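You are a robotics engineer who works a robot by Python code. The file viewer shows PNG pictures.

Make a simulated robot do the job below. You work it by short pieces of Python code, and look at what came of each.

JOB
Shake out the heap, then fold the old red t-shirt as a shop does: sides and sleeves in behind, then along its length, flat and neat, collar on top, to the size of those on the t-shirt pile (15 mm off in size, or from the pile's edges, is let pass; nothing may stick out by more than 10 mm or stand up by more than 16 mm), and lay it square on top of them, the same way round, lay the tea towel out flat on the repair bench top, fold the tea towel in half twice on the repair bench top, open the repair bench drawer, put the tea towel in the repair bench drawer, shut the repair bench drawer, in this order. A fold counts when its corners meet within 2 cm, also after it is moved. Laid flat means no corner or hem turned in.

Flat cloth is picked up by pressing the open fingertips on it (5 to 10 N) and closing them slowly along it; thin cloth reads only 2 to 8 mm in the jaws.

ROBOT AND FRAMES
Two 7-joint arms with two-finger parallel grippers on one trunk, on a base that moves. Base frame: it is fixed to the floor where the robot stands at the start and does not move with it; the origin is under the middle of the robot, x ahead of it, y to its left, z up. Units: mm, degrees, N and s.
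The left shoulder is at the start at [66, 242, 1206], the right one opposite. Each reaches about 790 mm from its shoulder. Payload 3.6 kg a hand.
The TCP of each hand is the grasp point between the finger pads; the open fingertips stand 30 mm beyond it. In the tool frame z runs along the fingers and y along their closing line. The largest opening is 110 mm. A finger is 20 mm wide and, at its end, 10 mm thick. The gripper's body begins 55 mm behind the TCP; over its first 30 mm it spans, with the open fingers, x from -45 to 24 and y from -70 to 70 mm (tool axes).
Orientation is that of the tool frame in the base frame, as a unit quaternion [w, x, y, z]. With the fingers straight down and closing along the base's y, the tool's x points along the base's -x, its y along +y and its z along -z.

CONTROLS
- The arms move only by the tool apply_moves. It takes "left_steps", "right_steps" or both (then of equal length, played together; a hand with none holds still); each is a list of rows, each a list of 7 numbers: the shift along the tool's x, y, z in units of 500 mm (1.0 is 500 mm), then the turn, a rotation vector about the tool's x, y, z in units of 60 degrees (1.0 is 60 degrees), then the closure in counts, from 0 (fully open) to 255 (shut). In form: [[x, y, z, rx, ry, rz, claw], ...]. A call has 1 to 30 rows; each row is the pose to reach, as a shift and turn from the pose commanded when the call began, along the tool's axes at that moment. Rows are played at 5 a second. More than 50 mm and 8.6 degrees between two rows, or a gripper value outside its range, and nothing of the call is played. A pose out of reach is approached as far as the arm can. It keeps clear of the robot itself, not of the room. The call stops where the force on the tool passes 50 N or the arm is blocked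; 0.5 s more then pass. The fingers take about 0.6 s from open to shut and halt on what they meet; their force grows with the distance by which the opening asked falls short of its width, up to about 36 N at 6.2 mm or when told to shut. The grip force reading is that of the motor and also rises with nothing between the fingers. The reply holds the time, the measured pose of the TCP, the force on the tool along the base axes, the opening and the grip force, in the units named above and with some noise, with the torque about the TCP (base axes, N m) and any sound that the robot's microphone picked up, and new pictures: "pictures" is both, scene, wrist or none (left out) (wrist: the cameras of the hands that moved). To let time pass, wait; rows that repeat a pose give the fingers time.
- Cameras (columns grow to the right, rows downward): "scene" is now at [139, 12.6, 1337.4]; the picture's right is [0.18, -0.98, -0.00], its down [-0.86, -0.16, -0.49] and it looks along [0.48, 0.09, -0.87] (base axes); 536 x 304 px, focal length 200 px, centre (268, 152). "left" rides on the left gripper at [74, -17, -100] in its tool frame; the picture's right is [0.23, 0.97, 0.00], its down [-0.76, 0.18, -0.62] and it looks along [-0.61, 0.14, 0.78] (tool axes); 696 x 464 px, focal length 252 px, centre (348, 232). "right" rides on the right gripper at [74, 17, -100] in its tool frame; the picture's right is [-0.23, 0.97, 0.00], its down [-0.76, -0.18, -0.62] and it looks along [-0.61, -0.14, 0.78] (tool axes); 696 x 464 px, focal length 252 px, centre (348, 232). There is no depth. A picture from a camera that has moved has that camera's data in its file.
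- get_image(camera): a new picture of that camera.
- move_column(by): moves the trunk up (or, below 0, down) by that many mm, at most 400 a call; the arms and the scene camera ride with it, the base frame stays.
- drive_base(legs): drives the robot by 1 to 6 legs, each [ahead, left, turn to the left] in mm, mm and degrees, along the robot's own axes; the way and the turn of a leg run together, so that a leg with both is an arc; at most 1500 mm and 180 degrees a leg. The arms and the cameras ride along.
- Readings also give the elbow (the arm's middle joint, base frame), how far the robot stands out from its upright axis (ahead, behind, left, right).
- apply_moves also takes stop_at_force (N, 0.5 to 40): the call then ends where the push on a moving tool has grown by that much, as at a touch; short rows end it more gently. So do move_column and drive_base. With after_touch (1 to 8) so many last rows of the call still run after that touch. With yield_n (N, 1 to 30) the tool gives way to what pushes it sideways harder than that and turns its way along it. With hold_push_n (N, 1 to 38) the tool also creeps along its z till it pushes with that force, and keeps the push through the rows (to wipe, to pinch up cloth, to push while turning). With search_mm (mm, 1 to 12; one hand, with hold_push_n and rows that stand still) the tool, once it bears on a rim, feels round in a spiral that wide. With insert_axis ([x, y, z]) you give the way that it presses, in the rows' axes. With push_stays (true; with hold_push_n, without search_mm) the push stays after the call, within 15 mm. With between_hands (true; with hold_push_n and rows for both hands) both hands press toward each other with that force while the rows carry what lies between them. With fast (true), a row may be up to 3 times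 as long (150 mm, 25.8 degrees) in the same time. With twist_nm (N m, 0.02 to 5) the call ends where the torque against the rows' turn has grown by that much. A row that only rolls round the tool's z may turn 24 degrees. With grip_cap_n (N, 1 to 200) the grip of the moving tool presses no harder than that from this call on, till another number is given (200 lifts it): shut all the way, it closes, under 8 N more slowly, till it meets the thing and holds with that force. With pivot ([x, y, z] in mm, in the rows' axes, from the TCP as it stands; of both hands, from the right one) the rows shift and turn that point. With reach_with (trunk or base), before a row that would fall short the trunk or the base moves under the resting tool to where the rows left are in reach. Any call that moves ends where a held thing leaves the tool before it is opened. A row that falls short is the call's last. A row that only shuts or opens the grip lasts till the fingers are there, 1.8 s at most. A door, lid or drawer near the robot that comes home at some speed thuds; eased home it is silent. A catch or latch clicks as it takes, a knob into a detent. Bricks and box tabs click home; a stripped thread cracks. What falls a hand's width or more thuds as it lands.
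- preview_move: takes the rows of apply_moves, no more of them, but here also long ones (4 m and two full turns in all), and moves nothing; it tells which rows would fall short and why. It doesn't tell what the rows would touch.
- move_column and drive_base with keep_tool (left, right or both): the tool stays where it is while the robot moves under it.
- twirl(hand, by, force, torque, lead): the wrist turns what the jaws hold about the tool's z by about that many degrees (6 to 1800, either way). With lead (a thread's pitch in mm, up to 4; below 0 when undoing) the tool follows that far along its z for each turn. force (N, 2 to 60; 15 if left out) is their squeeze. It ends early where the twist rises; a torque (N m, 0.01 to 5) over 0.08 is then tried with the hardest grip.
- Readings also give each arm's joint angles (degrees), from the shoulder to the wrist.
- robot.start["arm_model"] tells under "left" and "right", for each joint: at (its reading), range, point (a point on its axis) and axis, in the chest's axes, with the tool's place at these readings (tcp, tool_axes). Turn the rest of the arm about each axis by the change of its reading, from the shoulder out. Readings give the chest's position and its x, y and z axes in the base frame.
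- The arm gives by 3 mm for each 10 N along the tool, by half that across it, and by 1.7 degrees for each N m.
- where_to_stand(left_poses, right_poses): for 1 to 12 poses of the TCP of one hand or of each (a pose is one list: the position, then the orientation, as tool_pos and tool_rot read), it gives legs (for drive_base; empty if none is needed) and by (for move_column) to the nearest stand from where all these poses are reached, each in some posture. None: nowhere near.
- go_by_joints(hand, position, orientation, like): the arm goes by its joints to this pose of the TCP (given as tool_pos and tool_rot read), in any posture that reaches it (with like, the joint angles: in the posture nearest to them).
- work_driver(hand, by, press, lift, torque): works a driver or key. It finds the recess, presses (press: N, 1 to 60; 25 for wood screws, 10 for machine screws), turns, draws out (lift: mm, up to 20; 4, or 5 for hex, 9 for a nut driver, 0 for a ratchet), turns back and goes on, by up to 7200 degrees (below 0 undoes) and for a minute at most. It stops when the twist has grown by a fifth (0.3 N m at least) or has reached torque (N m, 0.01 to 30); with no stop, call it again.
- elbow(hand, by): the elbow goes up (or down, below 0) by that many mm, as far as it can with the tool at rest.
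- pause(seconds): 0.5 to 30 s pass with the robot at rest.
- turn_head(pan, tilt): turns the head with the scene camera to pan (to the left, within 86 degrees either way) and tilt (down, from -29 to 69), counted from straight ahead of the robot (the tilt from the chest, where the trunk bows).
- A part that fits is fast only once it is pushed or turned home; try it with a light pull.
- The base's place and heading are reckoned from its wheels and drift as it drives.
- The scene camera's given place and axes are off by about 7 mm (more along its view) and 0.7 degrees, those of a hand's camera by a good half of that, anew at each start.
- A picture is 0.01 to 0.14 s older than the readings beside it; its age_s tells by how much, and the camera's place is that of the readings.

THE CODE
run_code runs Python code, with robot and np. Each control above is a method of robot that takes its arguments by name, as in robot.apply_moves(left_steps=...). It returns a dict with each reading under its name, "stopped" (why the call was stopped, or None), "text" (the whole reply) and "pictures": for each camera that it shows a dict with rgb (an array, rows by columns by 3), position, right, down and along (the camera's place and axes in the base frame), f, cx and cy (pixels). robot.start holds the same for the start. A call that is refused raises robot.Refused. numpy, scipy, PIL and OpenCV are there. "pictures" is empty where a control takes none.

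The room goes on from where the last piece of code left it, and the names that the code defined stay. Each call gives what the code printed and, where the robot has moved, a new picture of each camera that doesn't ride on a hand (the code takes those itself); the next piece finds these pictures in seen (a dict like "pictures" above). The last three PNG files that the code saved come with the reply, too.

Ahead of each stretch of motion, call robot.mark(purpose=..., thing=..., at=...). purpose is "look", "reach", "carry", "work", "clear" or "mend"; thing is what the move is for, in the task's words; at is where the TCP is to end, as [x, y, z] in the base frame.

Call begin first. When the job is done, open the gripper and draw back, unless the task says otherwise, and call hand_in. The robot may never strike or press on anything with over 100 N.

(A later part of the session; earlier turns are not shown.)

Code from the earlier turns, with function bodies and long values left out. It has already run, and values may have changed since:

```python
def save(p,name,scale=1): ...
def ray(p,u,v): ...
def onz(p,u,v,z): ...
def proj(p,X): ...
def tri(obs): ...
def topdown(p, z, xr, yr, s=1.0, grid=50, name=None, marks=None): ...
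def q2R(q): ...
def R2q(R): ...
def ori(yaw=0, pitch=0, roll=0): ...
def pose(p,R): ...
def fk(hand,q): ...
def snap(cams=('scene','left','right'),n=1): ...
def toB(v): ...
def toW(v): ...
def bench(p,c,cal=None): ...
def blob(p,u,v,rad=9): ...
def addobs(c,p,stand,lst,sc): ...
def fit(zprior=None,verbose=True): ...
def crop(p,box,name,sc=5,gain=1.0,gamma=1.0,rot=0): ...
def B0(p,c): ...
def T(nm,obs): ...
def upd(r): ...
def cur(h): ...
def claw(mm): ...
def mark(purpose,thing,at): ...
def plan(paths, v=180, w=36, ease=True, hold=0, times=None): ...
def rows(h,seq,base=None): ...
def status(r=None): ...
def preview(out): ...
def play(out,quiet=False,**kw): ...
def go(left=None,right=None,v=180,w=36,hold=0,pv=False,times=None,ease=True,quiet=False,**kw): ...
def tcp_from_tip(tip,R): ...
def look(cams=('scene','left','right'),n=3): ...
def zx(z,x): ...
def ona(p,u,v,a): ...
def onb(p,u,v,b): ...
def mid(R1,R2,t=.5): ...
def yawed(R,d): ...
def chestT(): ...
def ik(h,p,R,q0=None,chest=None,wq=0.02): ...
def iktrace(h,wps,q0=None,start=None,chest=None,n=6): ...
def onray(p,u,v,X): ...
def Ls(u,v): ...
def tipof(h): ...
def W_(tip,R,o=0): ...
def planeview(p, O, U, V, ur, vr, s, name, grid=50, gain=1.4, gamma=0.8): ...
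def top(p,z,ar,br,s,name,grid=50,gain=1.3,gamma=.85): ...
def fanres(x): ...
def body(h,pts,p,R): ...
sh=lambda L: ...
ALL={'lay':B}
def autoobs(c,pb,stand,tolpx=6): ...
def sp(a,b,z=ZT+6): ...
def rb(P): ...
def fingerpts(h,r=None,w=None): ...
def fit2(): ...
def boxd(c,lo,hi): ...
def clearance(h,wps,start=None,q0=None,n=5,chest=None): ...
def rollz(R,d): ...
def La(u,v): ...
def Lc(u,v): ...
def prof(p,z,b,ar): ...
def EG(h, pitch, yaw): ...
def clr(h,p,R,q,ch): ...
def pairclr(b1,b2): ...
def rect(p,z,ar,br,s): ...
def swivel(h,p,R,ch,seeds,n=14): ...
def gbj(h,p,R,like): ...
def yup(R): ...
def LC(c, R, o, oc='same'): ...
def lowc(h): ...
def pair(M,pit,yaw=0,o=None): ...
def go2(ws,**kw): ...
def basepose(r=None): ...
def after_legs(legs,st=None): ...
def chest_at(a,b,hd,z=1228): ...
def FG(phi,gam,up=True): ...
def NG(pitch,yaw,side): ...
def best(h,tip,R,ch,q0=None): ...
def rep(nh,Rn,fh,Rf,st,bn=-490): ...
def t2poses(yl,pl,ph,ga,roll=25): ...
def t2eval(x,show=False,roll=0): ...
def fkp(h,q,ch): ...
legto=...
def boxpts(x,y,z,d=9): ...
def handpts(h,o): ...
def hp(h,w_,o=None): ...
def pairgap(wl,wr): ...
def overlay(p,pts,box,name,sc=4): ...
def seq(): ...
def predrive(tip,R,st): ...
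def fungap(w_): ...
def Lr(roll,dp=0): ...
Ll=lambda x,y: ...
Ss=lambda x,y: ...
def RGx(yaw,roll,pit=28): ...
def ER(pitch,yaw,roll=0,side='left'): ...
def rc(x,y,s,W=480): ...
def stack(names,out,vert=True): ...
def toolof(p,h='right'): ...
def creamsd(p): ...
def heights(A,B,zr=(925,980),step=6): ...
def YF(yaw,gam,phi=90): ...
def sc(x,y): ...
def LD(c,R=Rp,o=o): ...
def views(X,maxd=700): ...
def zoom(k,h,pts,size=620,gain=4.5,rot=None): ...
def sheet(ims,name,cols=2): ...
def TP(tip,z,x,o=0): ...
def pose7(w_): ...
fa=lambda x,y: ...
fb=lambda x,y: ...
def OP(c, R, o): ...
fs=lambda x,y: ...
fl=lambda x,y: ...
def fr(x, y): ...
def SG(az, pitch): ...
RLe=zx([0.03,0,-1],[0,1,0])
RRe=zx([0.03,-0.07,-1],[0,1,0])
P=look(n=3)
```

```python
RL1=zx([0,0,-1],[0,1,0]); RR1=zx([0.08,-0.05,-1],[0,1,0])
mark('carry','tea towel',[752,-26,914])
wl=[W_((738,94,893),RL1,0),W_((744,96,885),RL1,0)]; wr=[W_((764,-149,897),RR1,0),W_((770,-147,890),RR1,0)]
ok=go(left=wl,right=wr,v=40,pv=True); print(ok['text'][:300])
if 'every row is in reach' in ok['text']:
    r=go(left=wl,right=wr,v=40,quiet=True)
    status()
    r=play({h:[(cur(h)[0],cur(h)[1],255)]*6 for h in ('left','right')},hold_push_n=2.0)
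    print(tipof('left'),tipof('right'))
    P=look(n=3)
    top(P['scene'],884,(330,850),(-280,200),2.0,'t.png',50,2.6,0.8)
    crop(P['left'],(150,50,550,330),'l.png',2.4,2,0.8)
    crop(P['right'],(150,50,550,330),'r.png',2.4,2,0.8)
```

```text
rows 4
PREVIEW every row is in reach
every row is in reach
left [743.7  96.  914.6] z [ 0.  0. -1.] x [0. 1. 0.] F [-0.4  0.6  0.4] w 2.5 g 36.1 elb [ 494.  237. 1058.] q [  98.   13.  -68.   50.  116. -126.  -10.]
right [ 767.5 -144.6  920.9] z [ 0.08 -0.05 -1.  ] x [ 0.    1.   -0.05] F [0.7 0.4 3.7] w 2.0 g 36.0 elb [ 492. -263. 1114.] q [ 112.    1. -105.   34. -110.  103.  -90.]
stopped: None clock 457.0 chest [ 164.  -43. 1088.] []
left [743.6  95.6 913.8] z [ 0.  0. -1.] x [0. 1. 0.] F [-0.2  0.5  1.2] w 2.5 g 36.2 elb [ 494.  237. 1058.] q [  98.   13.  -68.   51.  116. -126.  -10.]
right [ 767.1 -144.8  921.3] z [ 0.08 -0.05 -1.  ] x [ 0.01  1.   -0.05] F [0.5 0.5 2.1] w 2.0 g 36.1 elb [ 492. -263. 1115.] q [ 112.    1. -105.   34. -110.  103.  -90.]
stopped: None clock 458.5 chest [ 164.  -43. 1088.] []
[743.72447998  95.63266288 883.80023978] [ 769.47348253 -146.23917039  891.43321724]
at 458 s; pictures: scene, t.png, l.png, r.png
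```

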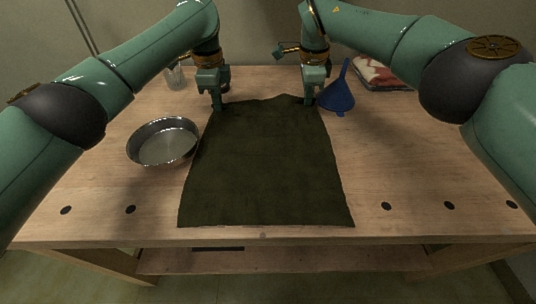

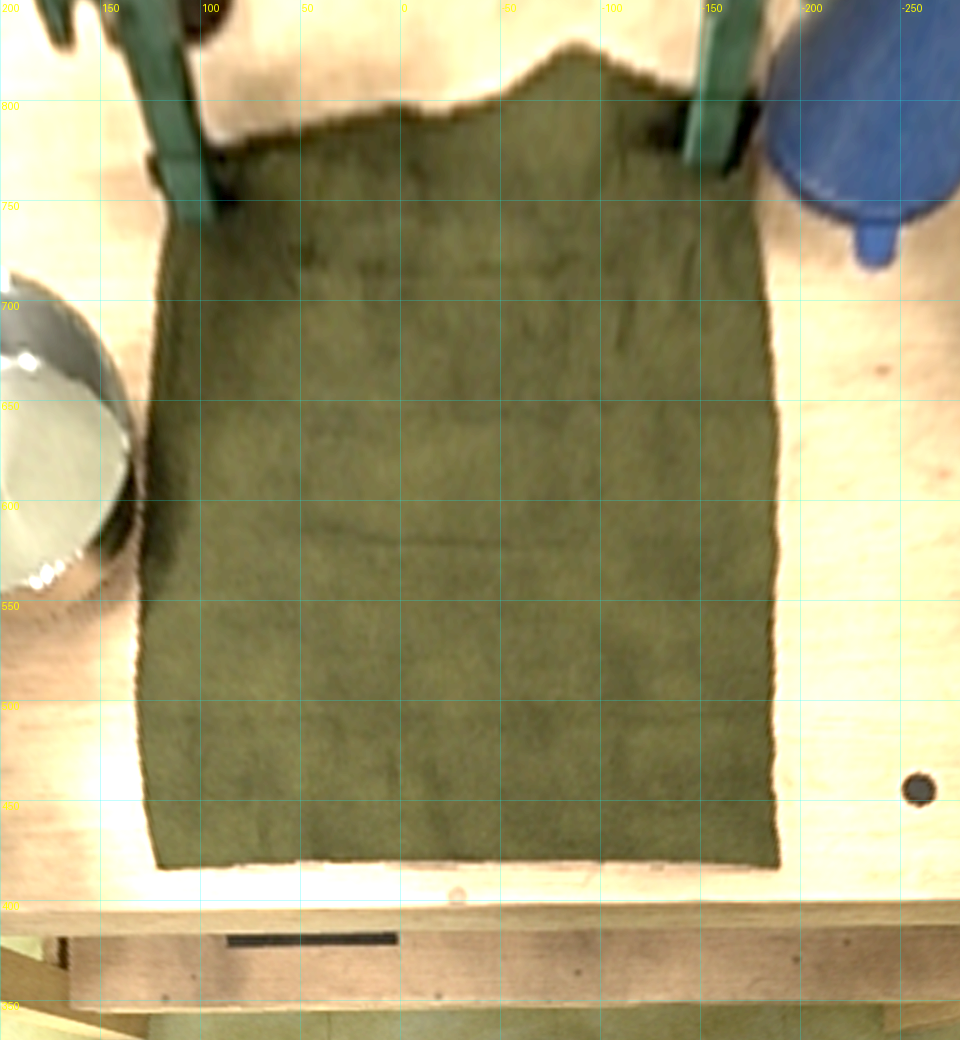

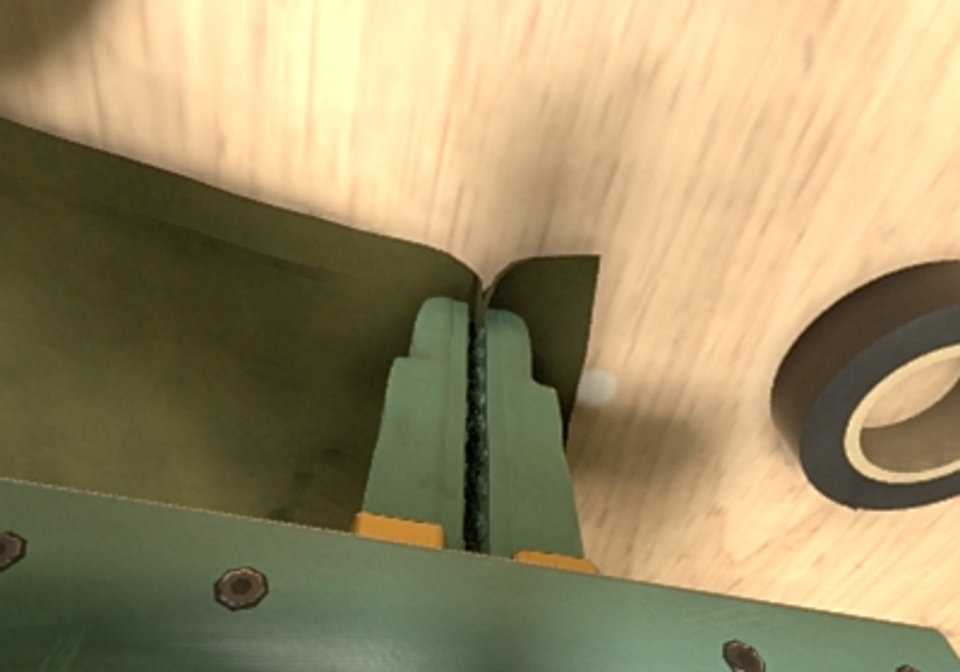

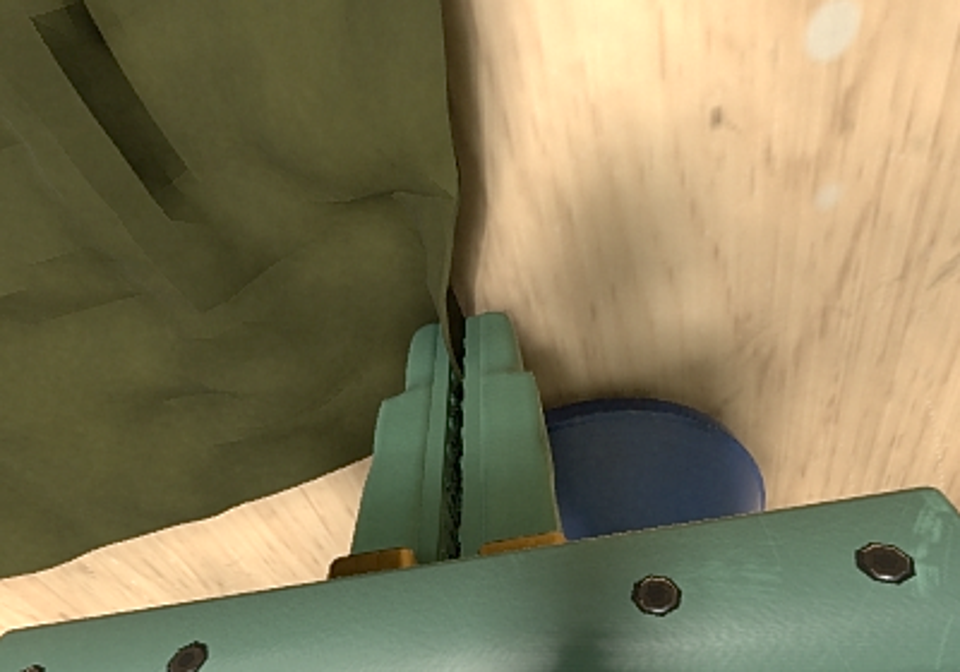

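```python
RR2=zx([0.14,-0.04,-1],[0,1,0]); RR3=zx([0.28,-0.04,-1],[0,1,0])
mark('clear','tea towel',[775,-25,965])
wl=[W_((749,97,884),RL1,12),W_((757,99,884),RL1,27),W_((759,99,890),RL1,28),W_((760,98,935),RL1,30)]
wr=[LC((770,-148,892.3),RR1,12),LC((778,-151,892.6),RR2,22),LC((799,-152,893.6),RR3,22),LC((790,-150,942),RR3,26)]
ok=go(left=wl,right=wr,times=[0.6,0.6,0.7,0.8],pv=True); print(ok['text'][:300])
clearance('right',wr)
if 'every row is in reach' in ok['text']:
    r=go(left=wl,right=wr,times=[0.6,0.6,0.7,0.8],stop_at_force=None) if False else go(left=wl,right=wr,times=[0.6,0.6,0.7,0.8])
    P=look(n=3)
    top(P['scene'],884,(330,850),(-280,200),2.0,'t.png',50,2.6,0.8)
    crop(P['left'],(0,0,696,464),'l.png',1.6,2,0.8)
    crop(P['right'],(0,0,696,464),'r.png',1.6,2,0.8)
```

```text
rows 14
PREVIEW every row is in reach
every row is in reach
right [ 774. -147.  923.] q [ 111.   -3. -106.   27. -110.  104.  -95.] err 0.0 elb [ 490. -246. 1110.] fan/funnel/bench/other [285.  30.  83.  72.]
right [ 785. -150.  924.] q [ 111.   -1. -104.   28. -111.  100.  -92.] err 0.0 elb [ 491. -253. 1110.] fan/funnel/bench/other [291.  27.  81.  72.]
right [ 802. -151.  925.] q [ 111.    3. -103.   37. -113.   90.  -82.] err 0.0 elb [ 492. -275. 1113.] fan/funnel/bench/other [269.  28.  72.  74.]
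right [ 794. -149.  974.] q [ 116.    3. -103.   39. -113.   96.  -84.] err 0.0 elb [ 489. -278. 1141.] fan/funnel/bench/other [266.  35.  82.  70.]
left [760.1  98.4 963.5] z [-0.  0. -1.] x [-0.  1.  0.] F [-0.5  0.7  0. ] w 31.1 g 0.0 elb [ 498.  206. 1095.] q [ 104.    7.  -66.   36.  118. -131.  -14.]
right [ 794.3 -150.   973.9] z [ 0.27 -0.04 -0.96] x [ 0.01  1.   -0.04] F [ 0.7  0.  -0.2] w 23.7 g 0.0 elb [ 489. -279. 1142.] q [ 116.    4. -104.   39. -112.   96.  -84.]
stopped: None clock 462.4 chest [ 164.  -43. 1088.] []
at 462 s; pictures: scene, t.png, l.png, r.png
```

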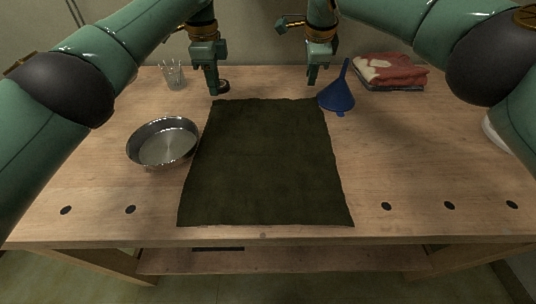

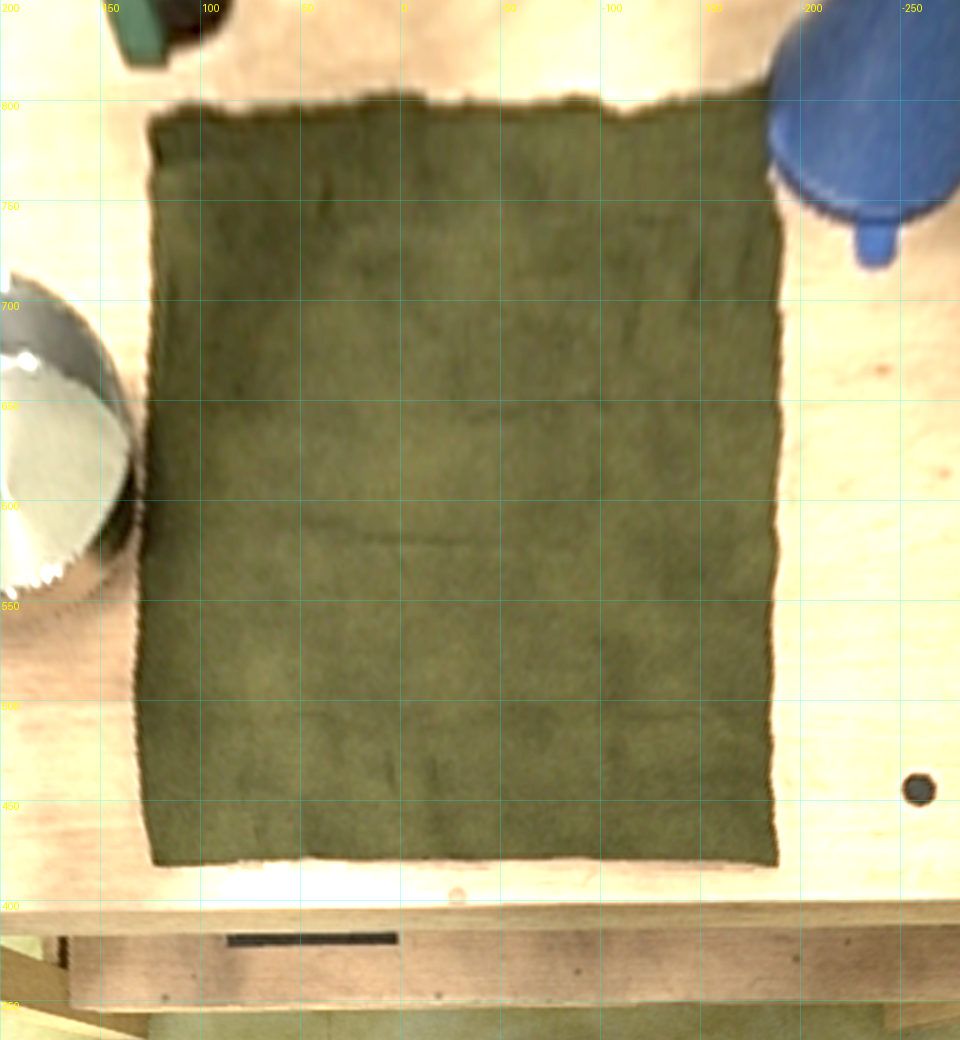

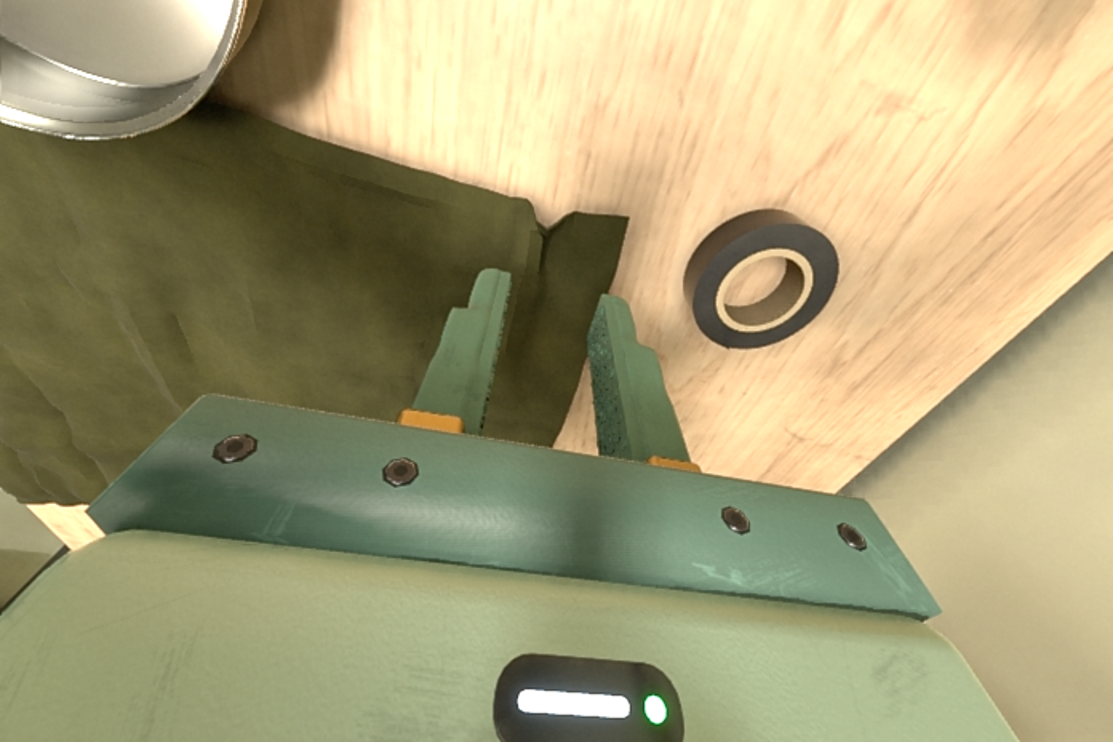

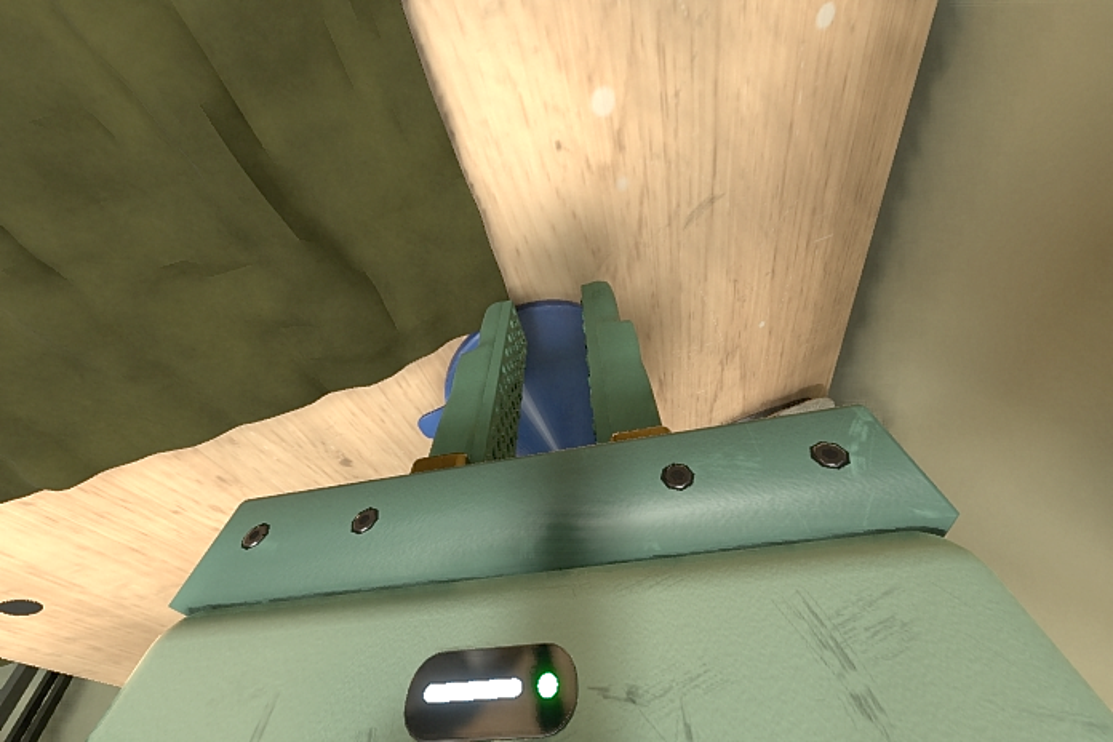

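```python
ALL['flat']=P
P=look(n=6)
crop(P['left'],(270,100,420,230),'l.png',7,3.2,0.8)
top(P['left'],882,(680,830),(20,170),6,'t.png',10,3.5,0.8)
top(P['right'],889,(700,850),(-230,-80),6,'r.png',10,3,0.8)
```

```text
at 462 s; pictures: l.png, t.png, r.png
```

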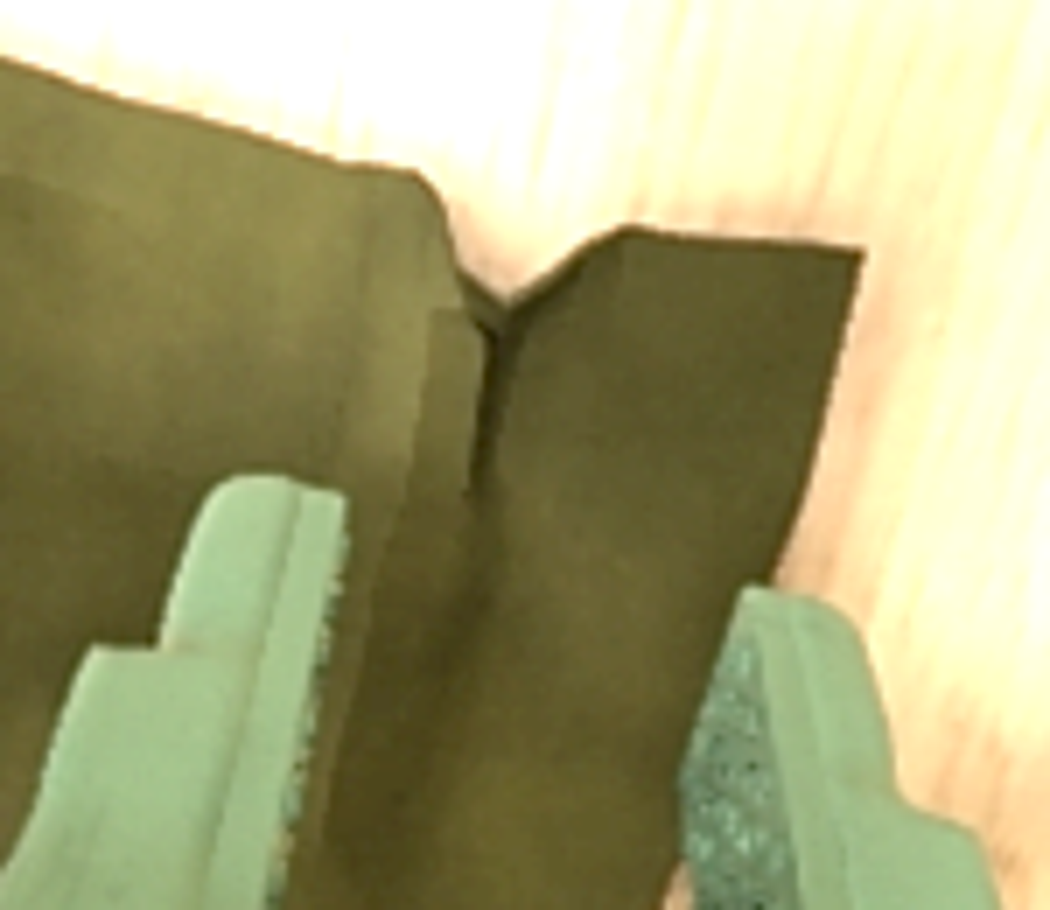

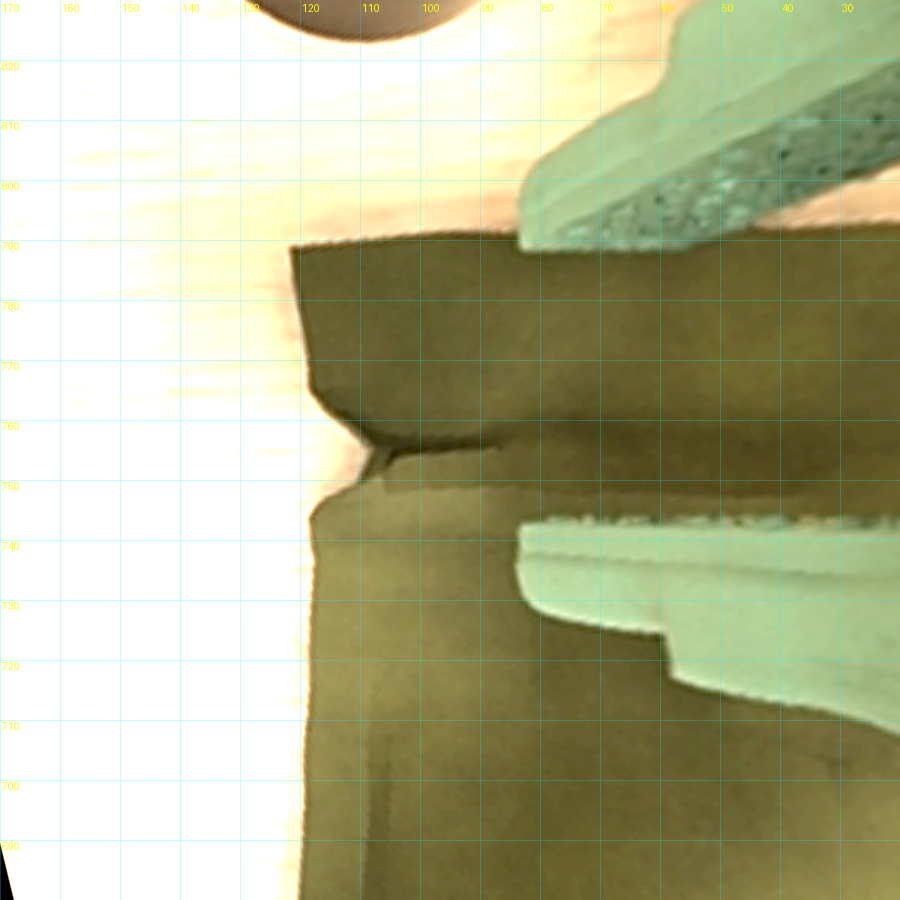

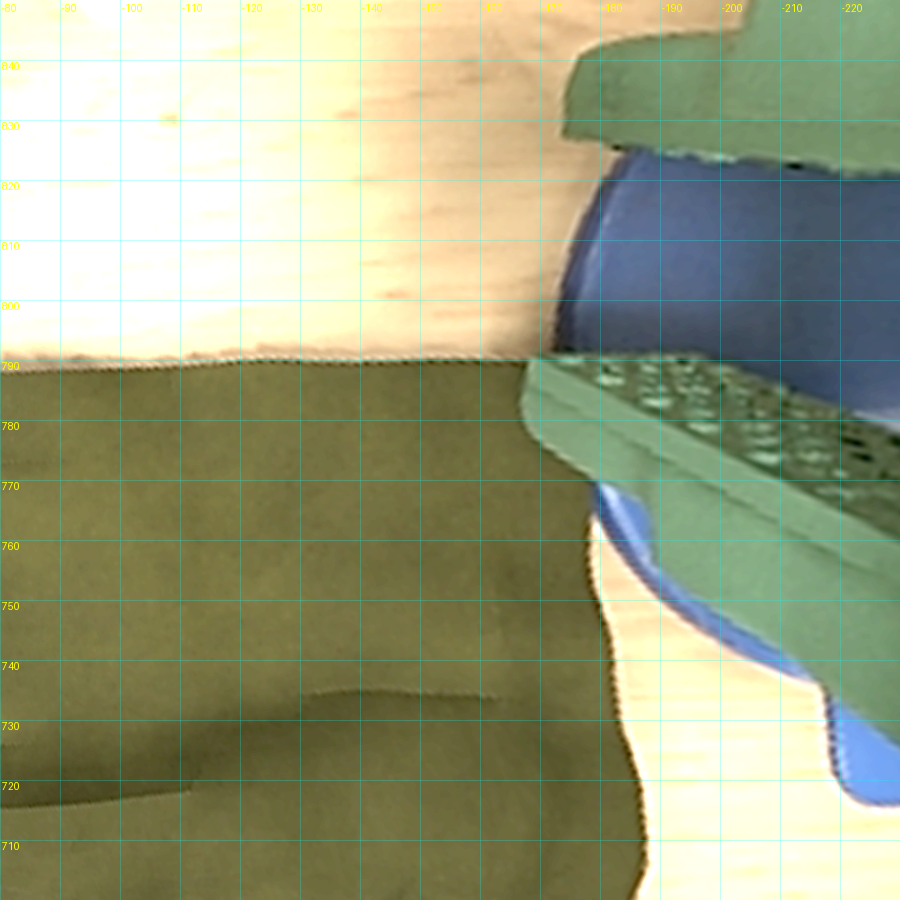

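```python
RV=zx([0,0,-1],[0,1,0]); RRv=zx([0,-0.02,-1],[0,1,0])
mark('work','tea towel',[764,103,914])
wl=[W_((756,103,893),RV,30),W_((756,103,883.2),RV,30),W_((756,103,883.2),RV,30),W_((764,103.5,883.2),RV,46),W_((764,103.5,883.2),RV,46),W_((764,102,905),RV,46)]
R_=cur('right')[1]
wr=[W_((770,-152,945),mid(R_,RRv,.2),26),W_((735,-154,945),mid(R_,RRv,.4),28),W_((715,-155,944),mid(R_,RRv,.5),29),W_((660,-157,940),mid(R_,RRv,.8),32),W_((640,-158,937),mid(R_,RRv,.9),33),W_((607,-160,930),RRv,34)]
T=[0.6,0.4,0.2,0.6,0.2,0.4]
ok=go(left=wl,right=wr,times=T,ease=False,pv=True); print(ok['text'][:300])
if 'every row is in reach' in ok['text']:
    r=go(left=wl,right=wr,times=T,ease=False)
    P=look(n=3)
    top(P['scene'],884,(330,850),(-280,200),2.0,'t.png',50,2.6,0.8)
    top(P['left'],882,(680,830),(20,170),6,'l.png',10,3.5,0.8)
    top(P['right'],888,(390,830),(-230,-30),2.6,'r.png',20,3,0.8)
```

```text
rows 12
PREVIEW every row is in reach
every row is in reach
left [764.2 101.6 935.4] z [ 0. -0. -1.] x [ 0.  1. -0.] F [-0.8  0.4  0.1] w 46.1 g 0.0 elb [ 497.  208. 1078.] q [ 101.    7.  -65.   37.  113. -127.  -18.]
right [ 607.3 -159.3  959.7] z [ 0.   -0.02 -1.  ] x [-0.    1.   -0.02] F [ 0.1 -0.  -0.3] w 32.8 g 0.1 elb [ 458. -404. 1165.] q [ 122.   27. -102.   95. -109.  105.  -58.]
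stopped: None clock 465.4 chest [ 164.  -43. 1088.] []
at 465 s; pictures: scene, t.png, l.png, r.png
```

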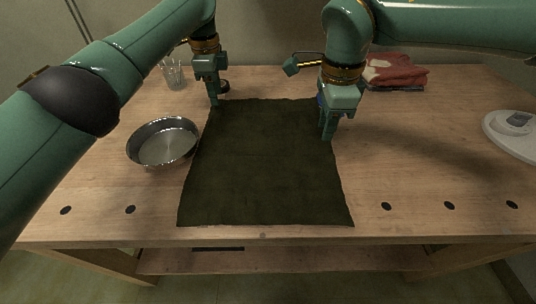

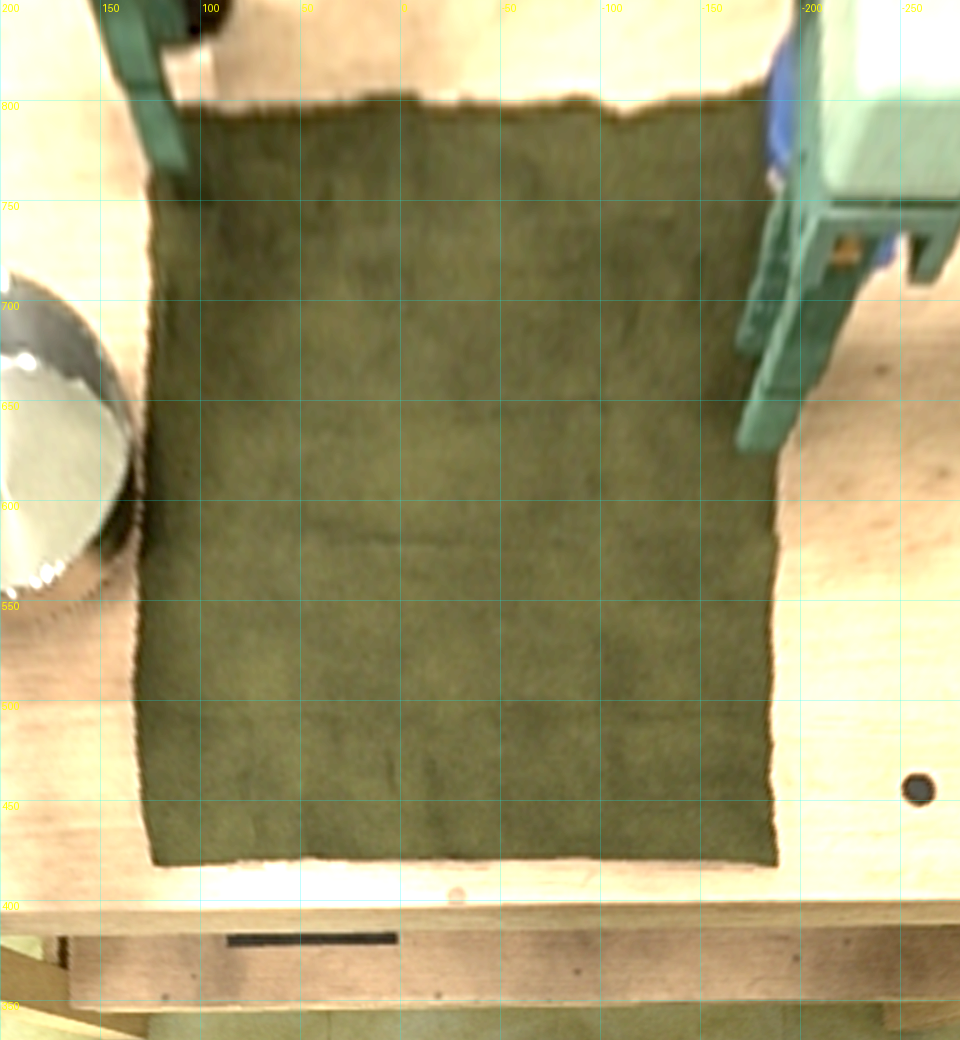

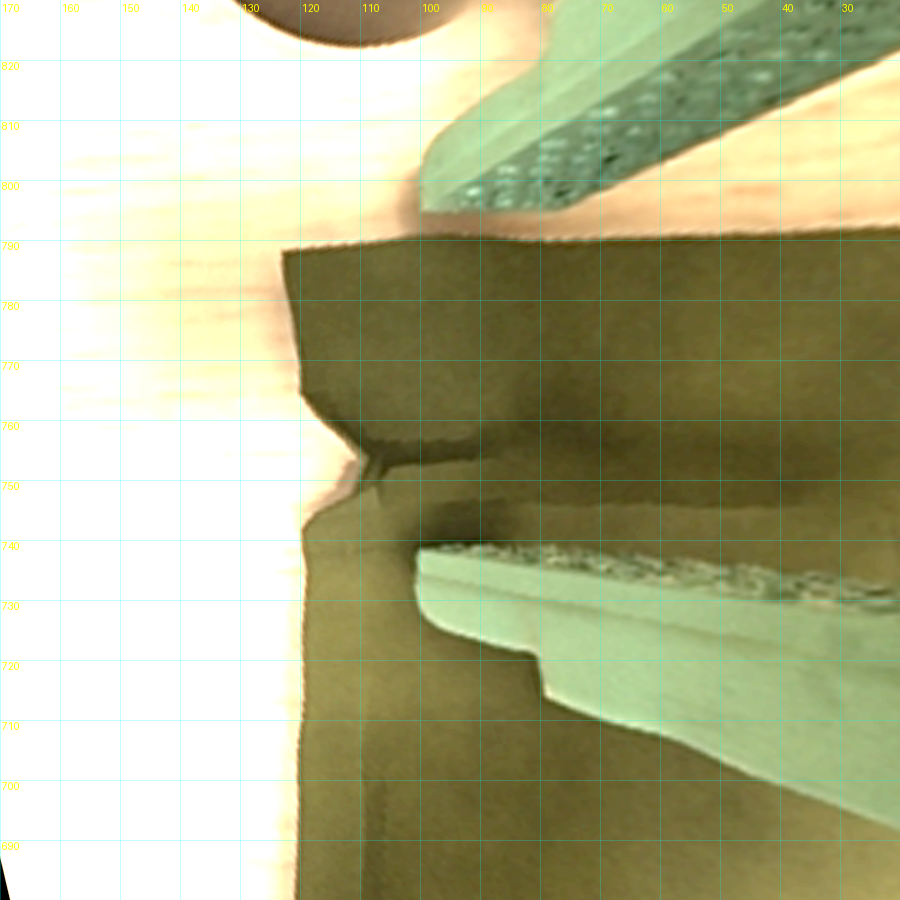

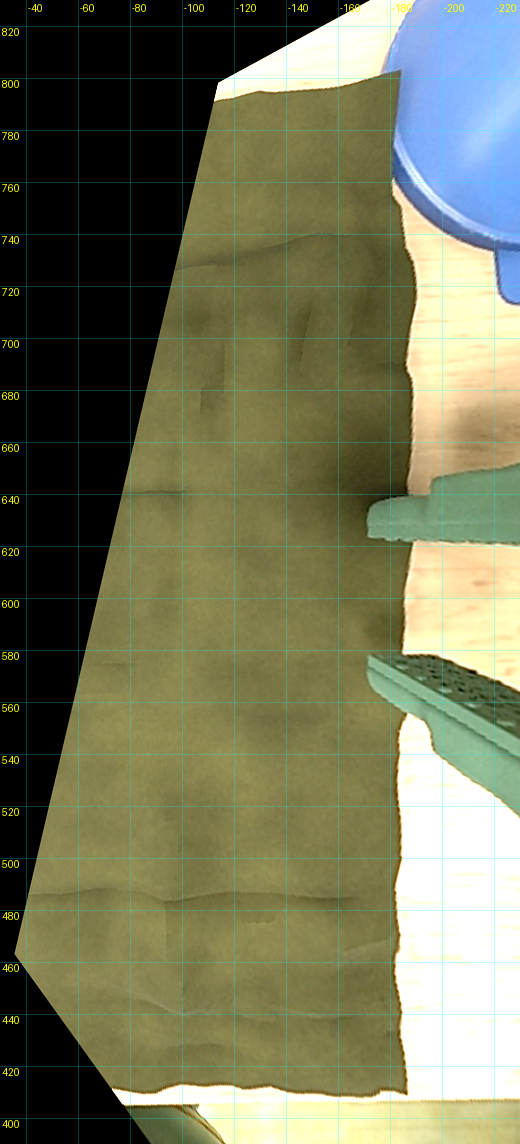

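```python
mark('mend','tea towel',[762,106,912])
r=go(left=[W_((753,106,887),RV,30)],v=60,quiet=True)
r=go(left=[W_((753,106,878),RV,30)],times=[0.8],ease=False,stop_at_force=3)
print(tipof('left'))
P=look(('left',),n=3); crop(P['left'],(250,100,450,280),'l.png',5,3.2,0.8)
```

```text
left [753.3 106.1 912.5] z [ 0.  0. -1.] x [0. 1. 0.] F [-0.6  0.7  0.1] w 30.1 g 0.0 elb [ 495.  230. 1058.] q [  98.   11.  -66.   46.  113. -126.  -14.]
right [ 607.2 -159.3  960. ] z [ 0.   -0.02 -1.  ] x [-0.    1.   -0.02] F [ 0.1 -0.   0. ] w 32.8 g 0.0 elb [ 458. -404. 1165.] q [ 122.   27. -102.   95. -108.  105.  -58.]
stopped: stopped in row 4 (left hand): the force on the tool changed by as much as was asked; the commanded pose now lies on the row's line, as far along as the tool got clock 467.5 chest [ 164.  -43. 1088.] []
[753.2911635  106.08333039 882.5       ]
at 468 s; pictures: scene, l.png
```

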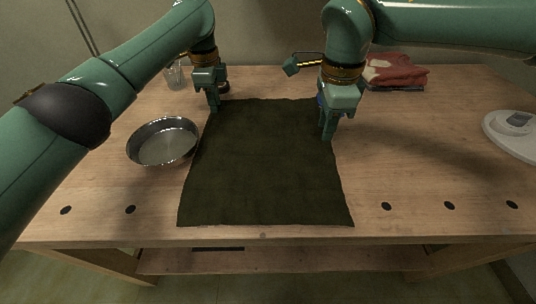

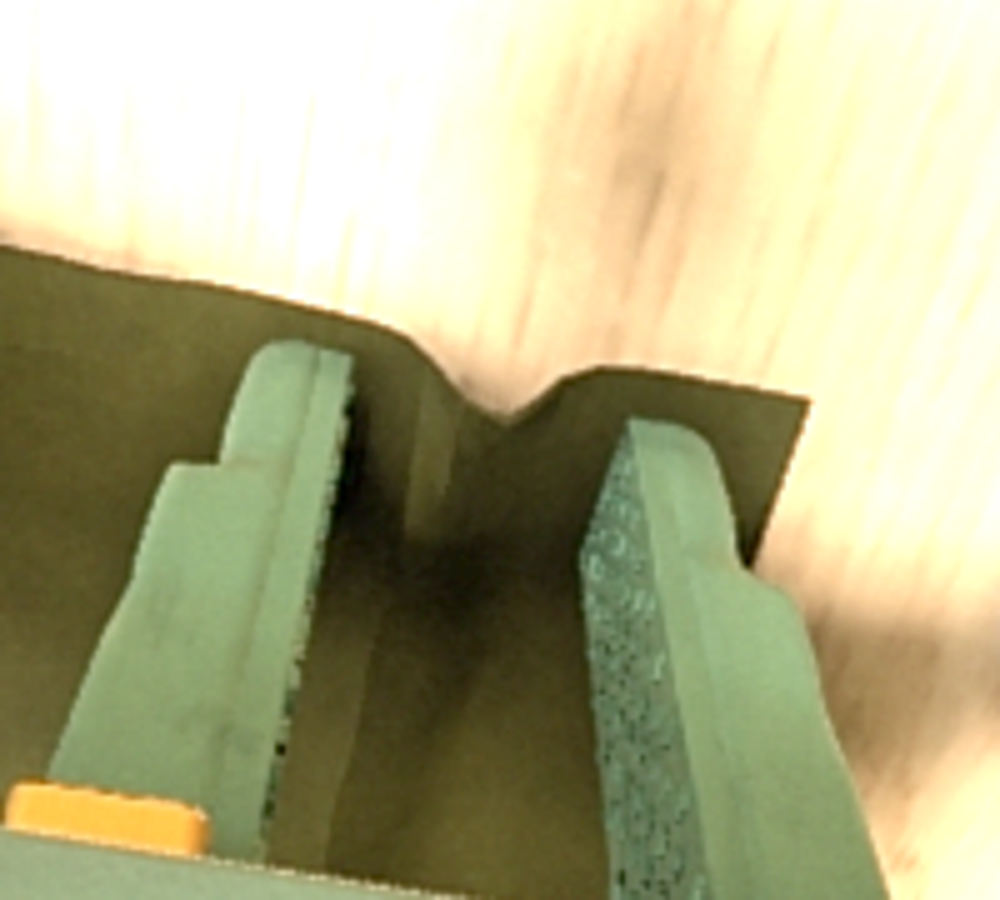

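```python
r=go(left=[W_((753,106,880.8),RV,30),W_((762,106.5,880.8),RV,48),W_((762,106.5,880.8),RV,48)],times=[0.2,0.8,0.2],ease=False)
P=look(('left',),n=3); crop(P['left'],(250,100,450,280),'l0.png',5,3.2,0.8)
mark('reach','tea towel',[607,95,965])
r=go(left=[W_((762,105,905),RV,48),W_((720,98,935),RV,42),W_((607,95,935),RV,34)],v=150)
P=look(n=4)
top(P['scene'],884,(330,850),(-280,200),2.0,'t.png',50,2.6,0.8)
top(P['left'],882,(390,830),(0,200),2.6,'l.png',20,3.5,0.8)
```

```text
left [761.2 106.5 911.8] z [-0. -0. -1.] x [-0.  1. -0.] F [-1.9  0.7  3.9] w 47.2 g 0.0 elb [ 497.  218. 1062.] q [  98.    9.  -65.   40.  111. -125.  -18.]
right [ 606.9 -159.4  960.1] z [ 0.   -0.02 -1.  ] x [-0.    1.   -0.02] F [ 0.1 -0.  -0.1] w 32.8 g 0.0 elb [ 458. -404. 1165.] q [ 122.   27. -102.   95. -108.  105.  -58.]
stopped: None clock 469.0 chest [ 164.  -44. 1088.] []
left [607.2  95.3 963.6] z [ 0.    0.01 -1.  ] x [-0.    1.    0.01] F [-0.4  0.7 -0.3] w 34.2 g 0.1 elb [ 466.  337. 1083.] q [ 103.   32.  -75.   98.  138. -132.   24.]
right [ 607.3 -159.4  960. ] z [ 0.   -0.02 -1.  ] x [-0.    1.   -0.02] F [0.2 0.4 0. ] w 32.8 g 0.1 elb [ 458. -404. 1165.] q [ 122.   27. -102.   95. -108.  105.  -58.]
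stopped: None clock 470.8 chest [ 164.  -43. 1088.] []
at 471 s; pictures: scene, l0.png, t.png, l.png
```

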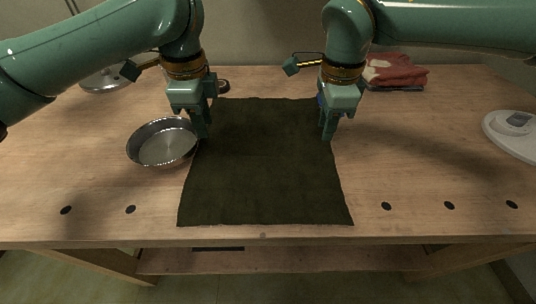

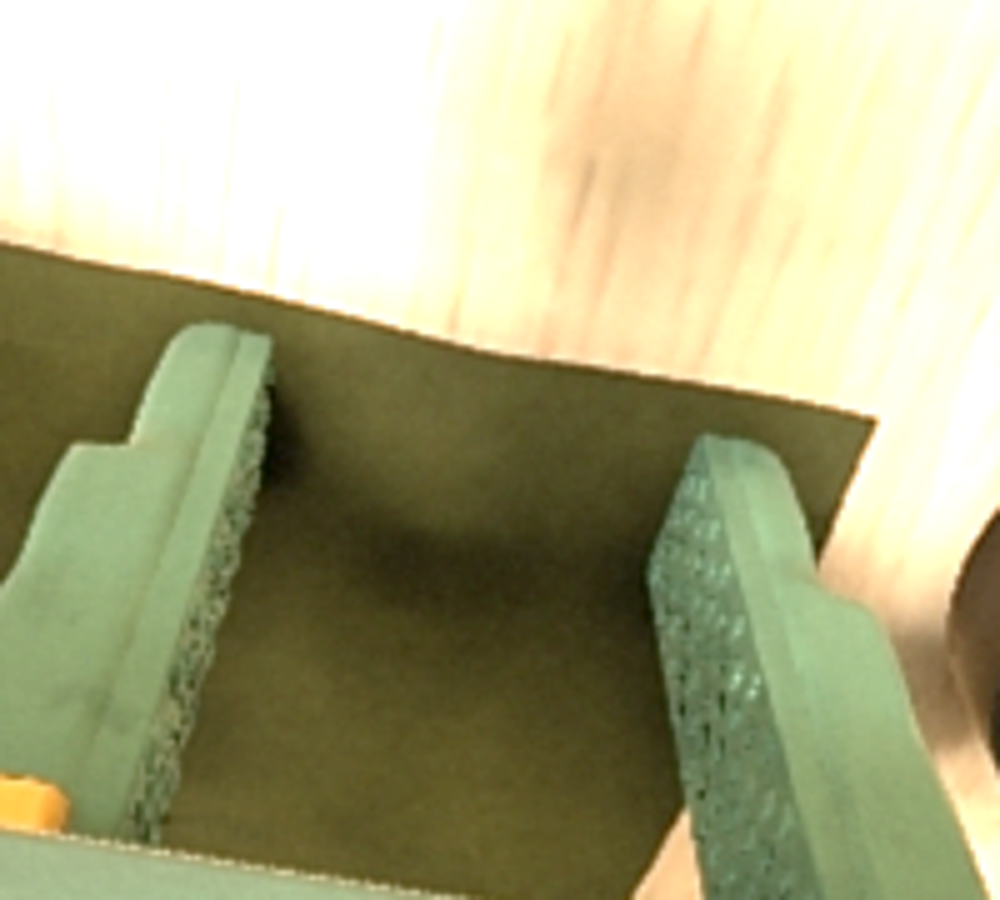

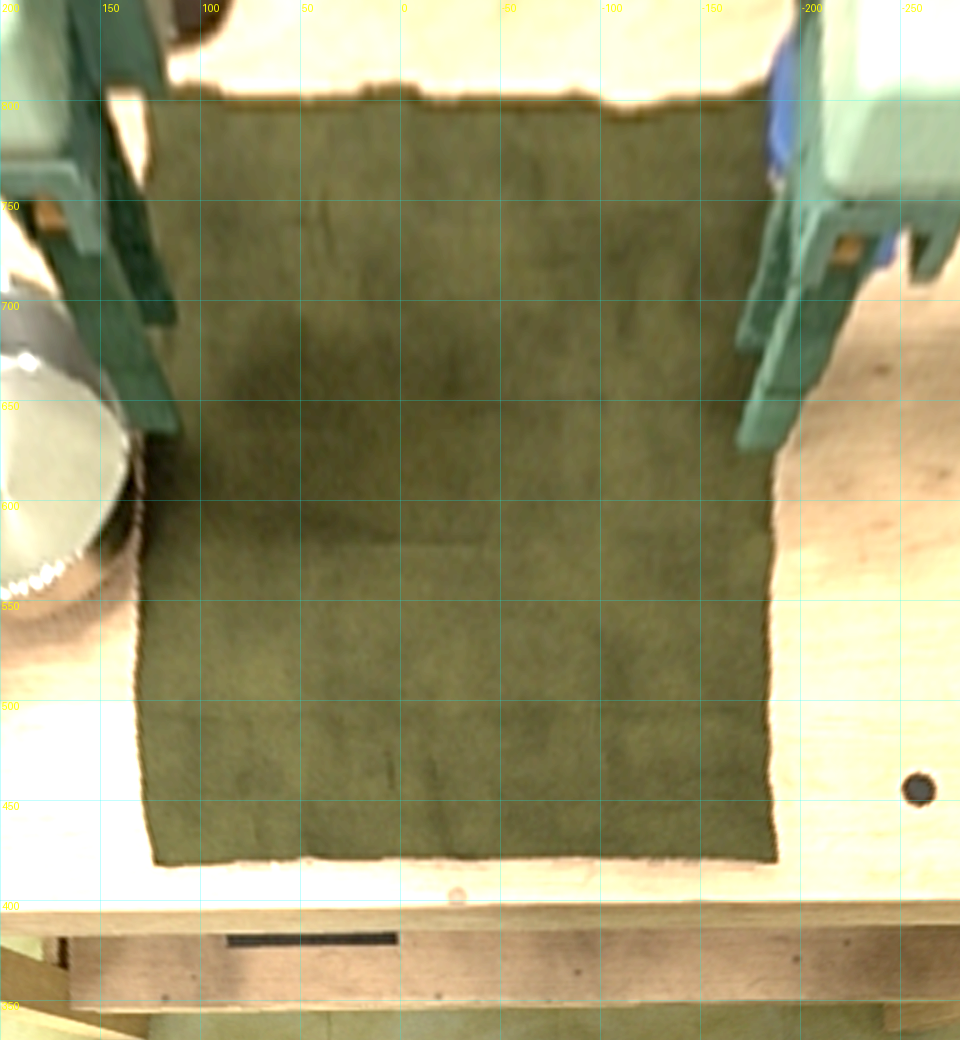

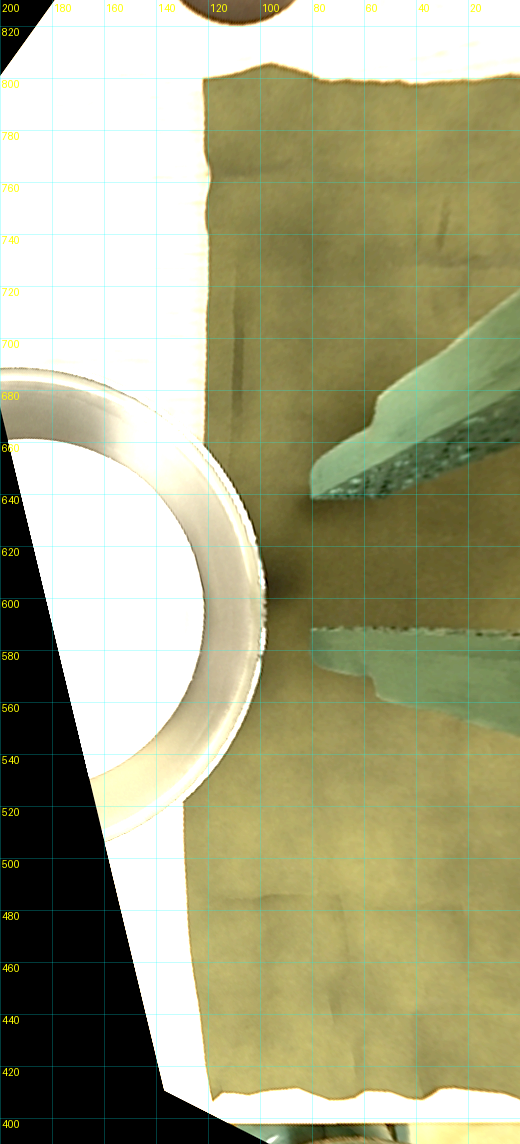

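```python
ALL['flat2']=P
top(P['right'],890,(390,830),(-230,-30),2.6,'r.png',20,3,0.8)
top(P['left'],886,(390,830),(0,200),2.6,'l.png',20,3.5,0.8)
for c in P: print(c,P[c]['pos'] if 'pos' in P[c] else [k for k in P[c]])
```

```text
scene ['position', 'right', 'down', 'along', 'f', 'cx', 'cy', 'age_s', 'rgb', 'raw']
left ['position', 'right', 'down', 'along', 'f', 'cx', 'cy', 'age_s', 'rgb', 'raw']
right ['position', 'right', 'down', 'along', 'f', 'cx', 'cy', 'age_s', 'rgb', 'raw']
at 471 s; pictures: r.png, l.png
```

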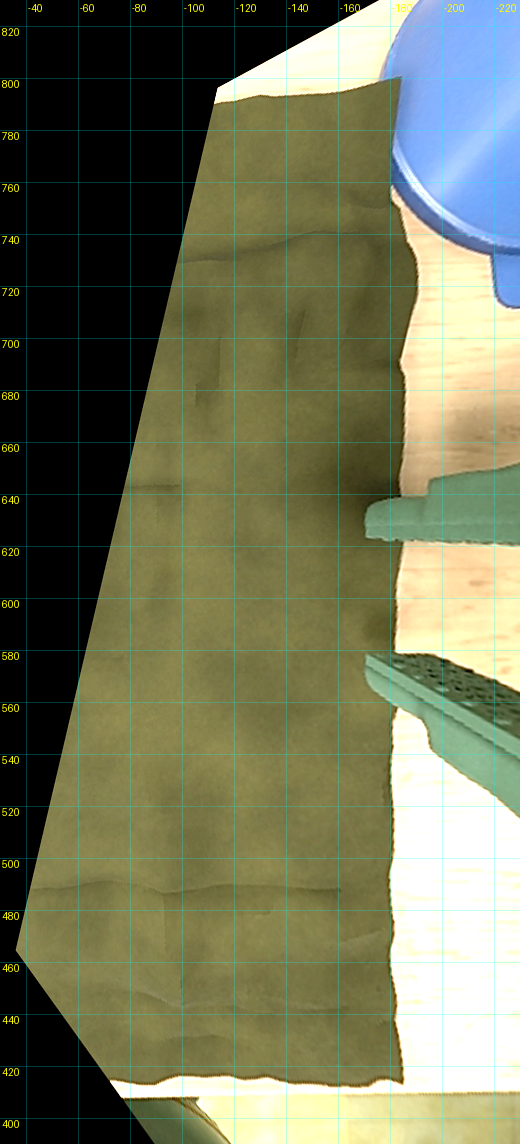

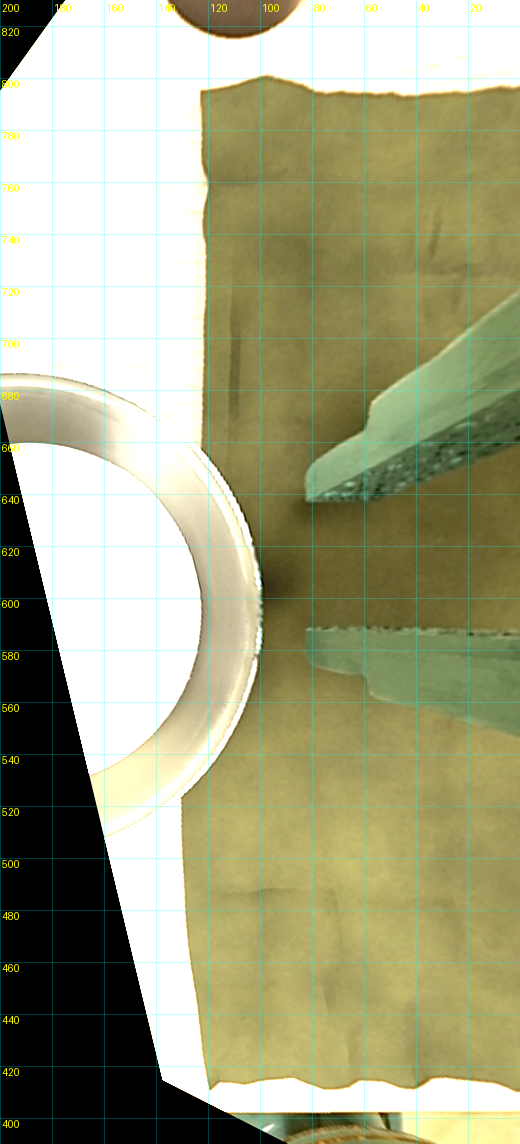

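```python
mark('reach','tea towel',[605,-36,914])
r=go(left=[W_((605,91,905),RV,36),W_((605,91,884),RV,36)],right=[W_((606,-161,908),RV,36),W_((606,-162,890),RV,36)],times=[0.5,0.5],quiet=True)
print(tipof('left'),tipof('right'),r['left_force on the tool'] if 'left_force on the tool' in r else '')
r=play({h:[(cur(h)[0],RV,claw(36))]*5 for h in ('left','right')},hold_push_n=5)
print(tipof('left'),tipof('right'))
P=look(('left','right'),n=2)
crop(P['left'],(230,80,470,300),'l.png',4,3,0.8); crop(P['right'],(230,80,470,300),'r.png',4,3,0.8)
```

```text
[604.81821445  91.00423808 884.10030023] [ 606.38947646 -161.86848382  889.60030006] 
left [605.   91.  911.5] z [-0.   -0.01 -1.  ] x [-0.    1.   -0.01] F [-0.8  1.2  5.7] w 34.2 g 0.6 elb [ 463.  337. 1041.] q [  94.   32.  -73.   99.  129. -129.   22.]
right [ 605.6 -162.   916.8] z [-0. -0. -1.] x [ 0.  1. -0.] F [ 0.8 -0.5  5.9] w 35.7 g 0.2 elb [ 462. -411. 1139.] q [ 117.   28. -102.   96. -110.  100.  -55.]
stopped: None clock 473.4 chest [ 163.  -43. 1089.] []
[604.85974587  90.85227852 881.50060012] [ 605.58602784 -162.07650317  886.80006002]
at 473 s; pictures: scene, l.png, r.png
```

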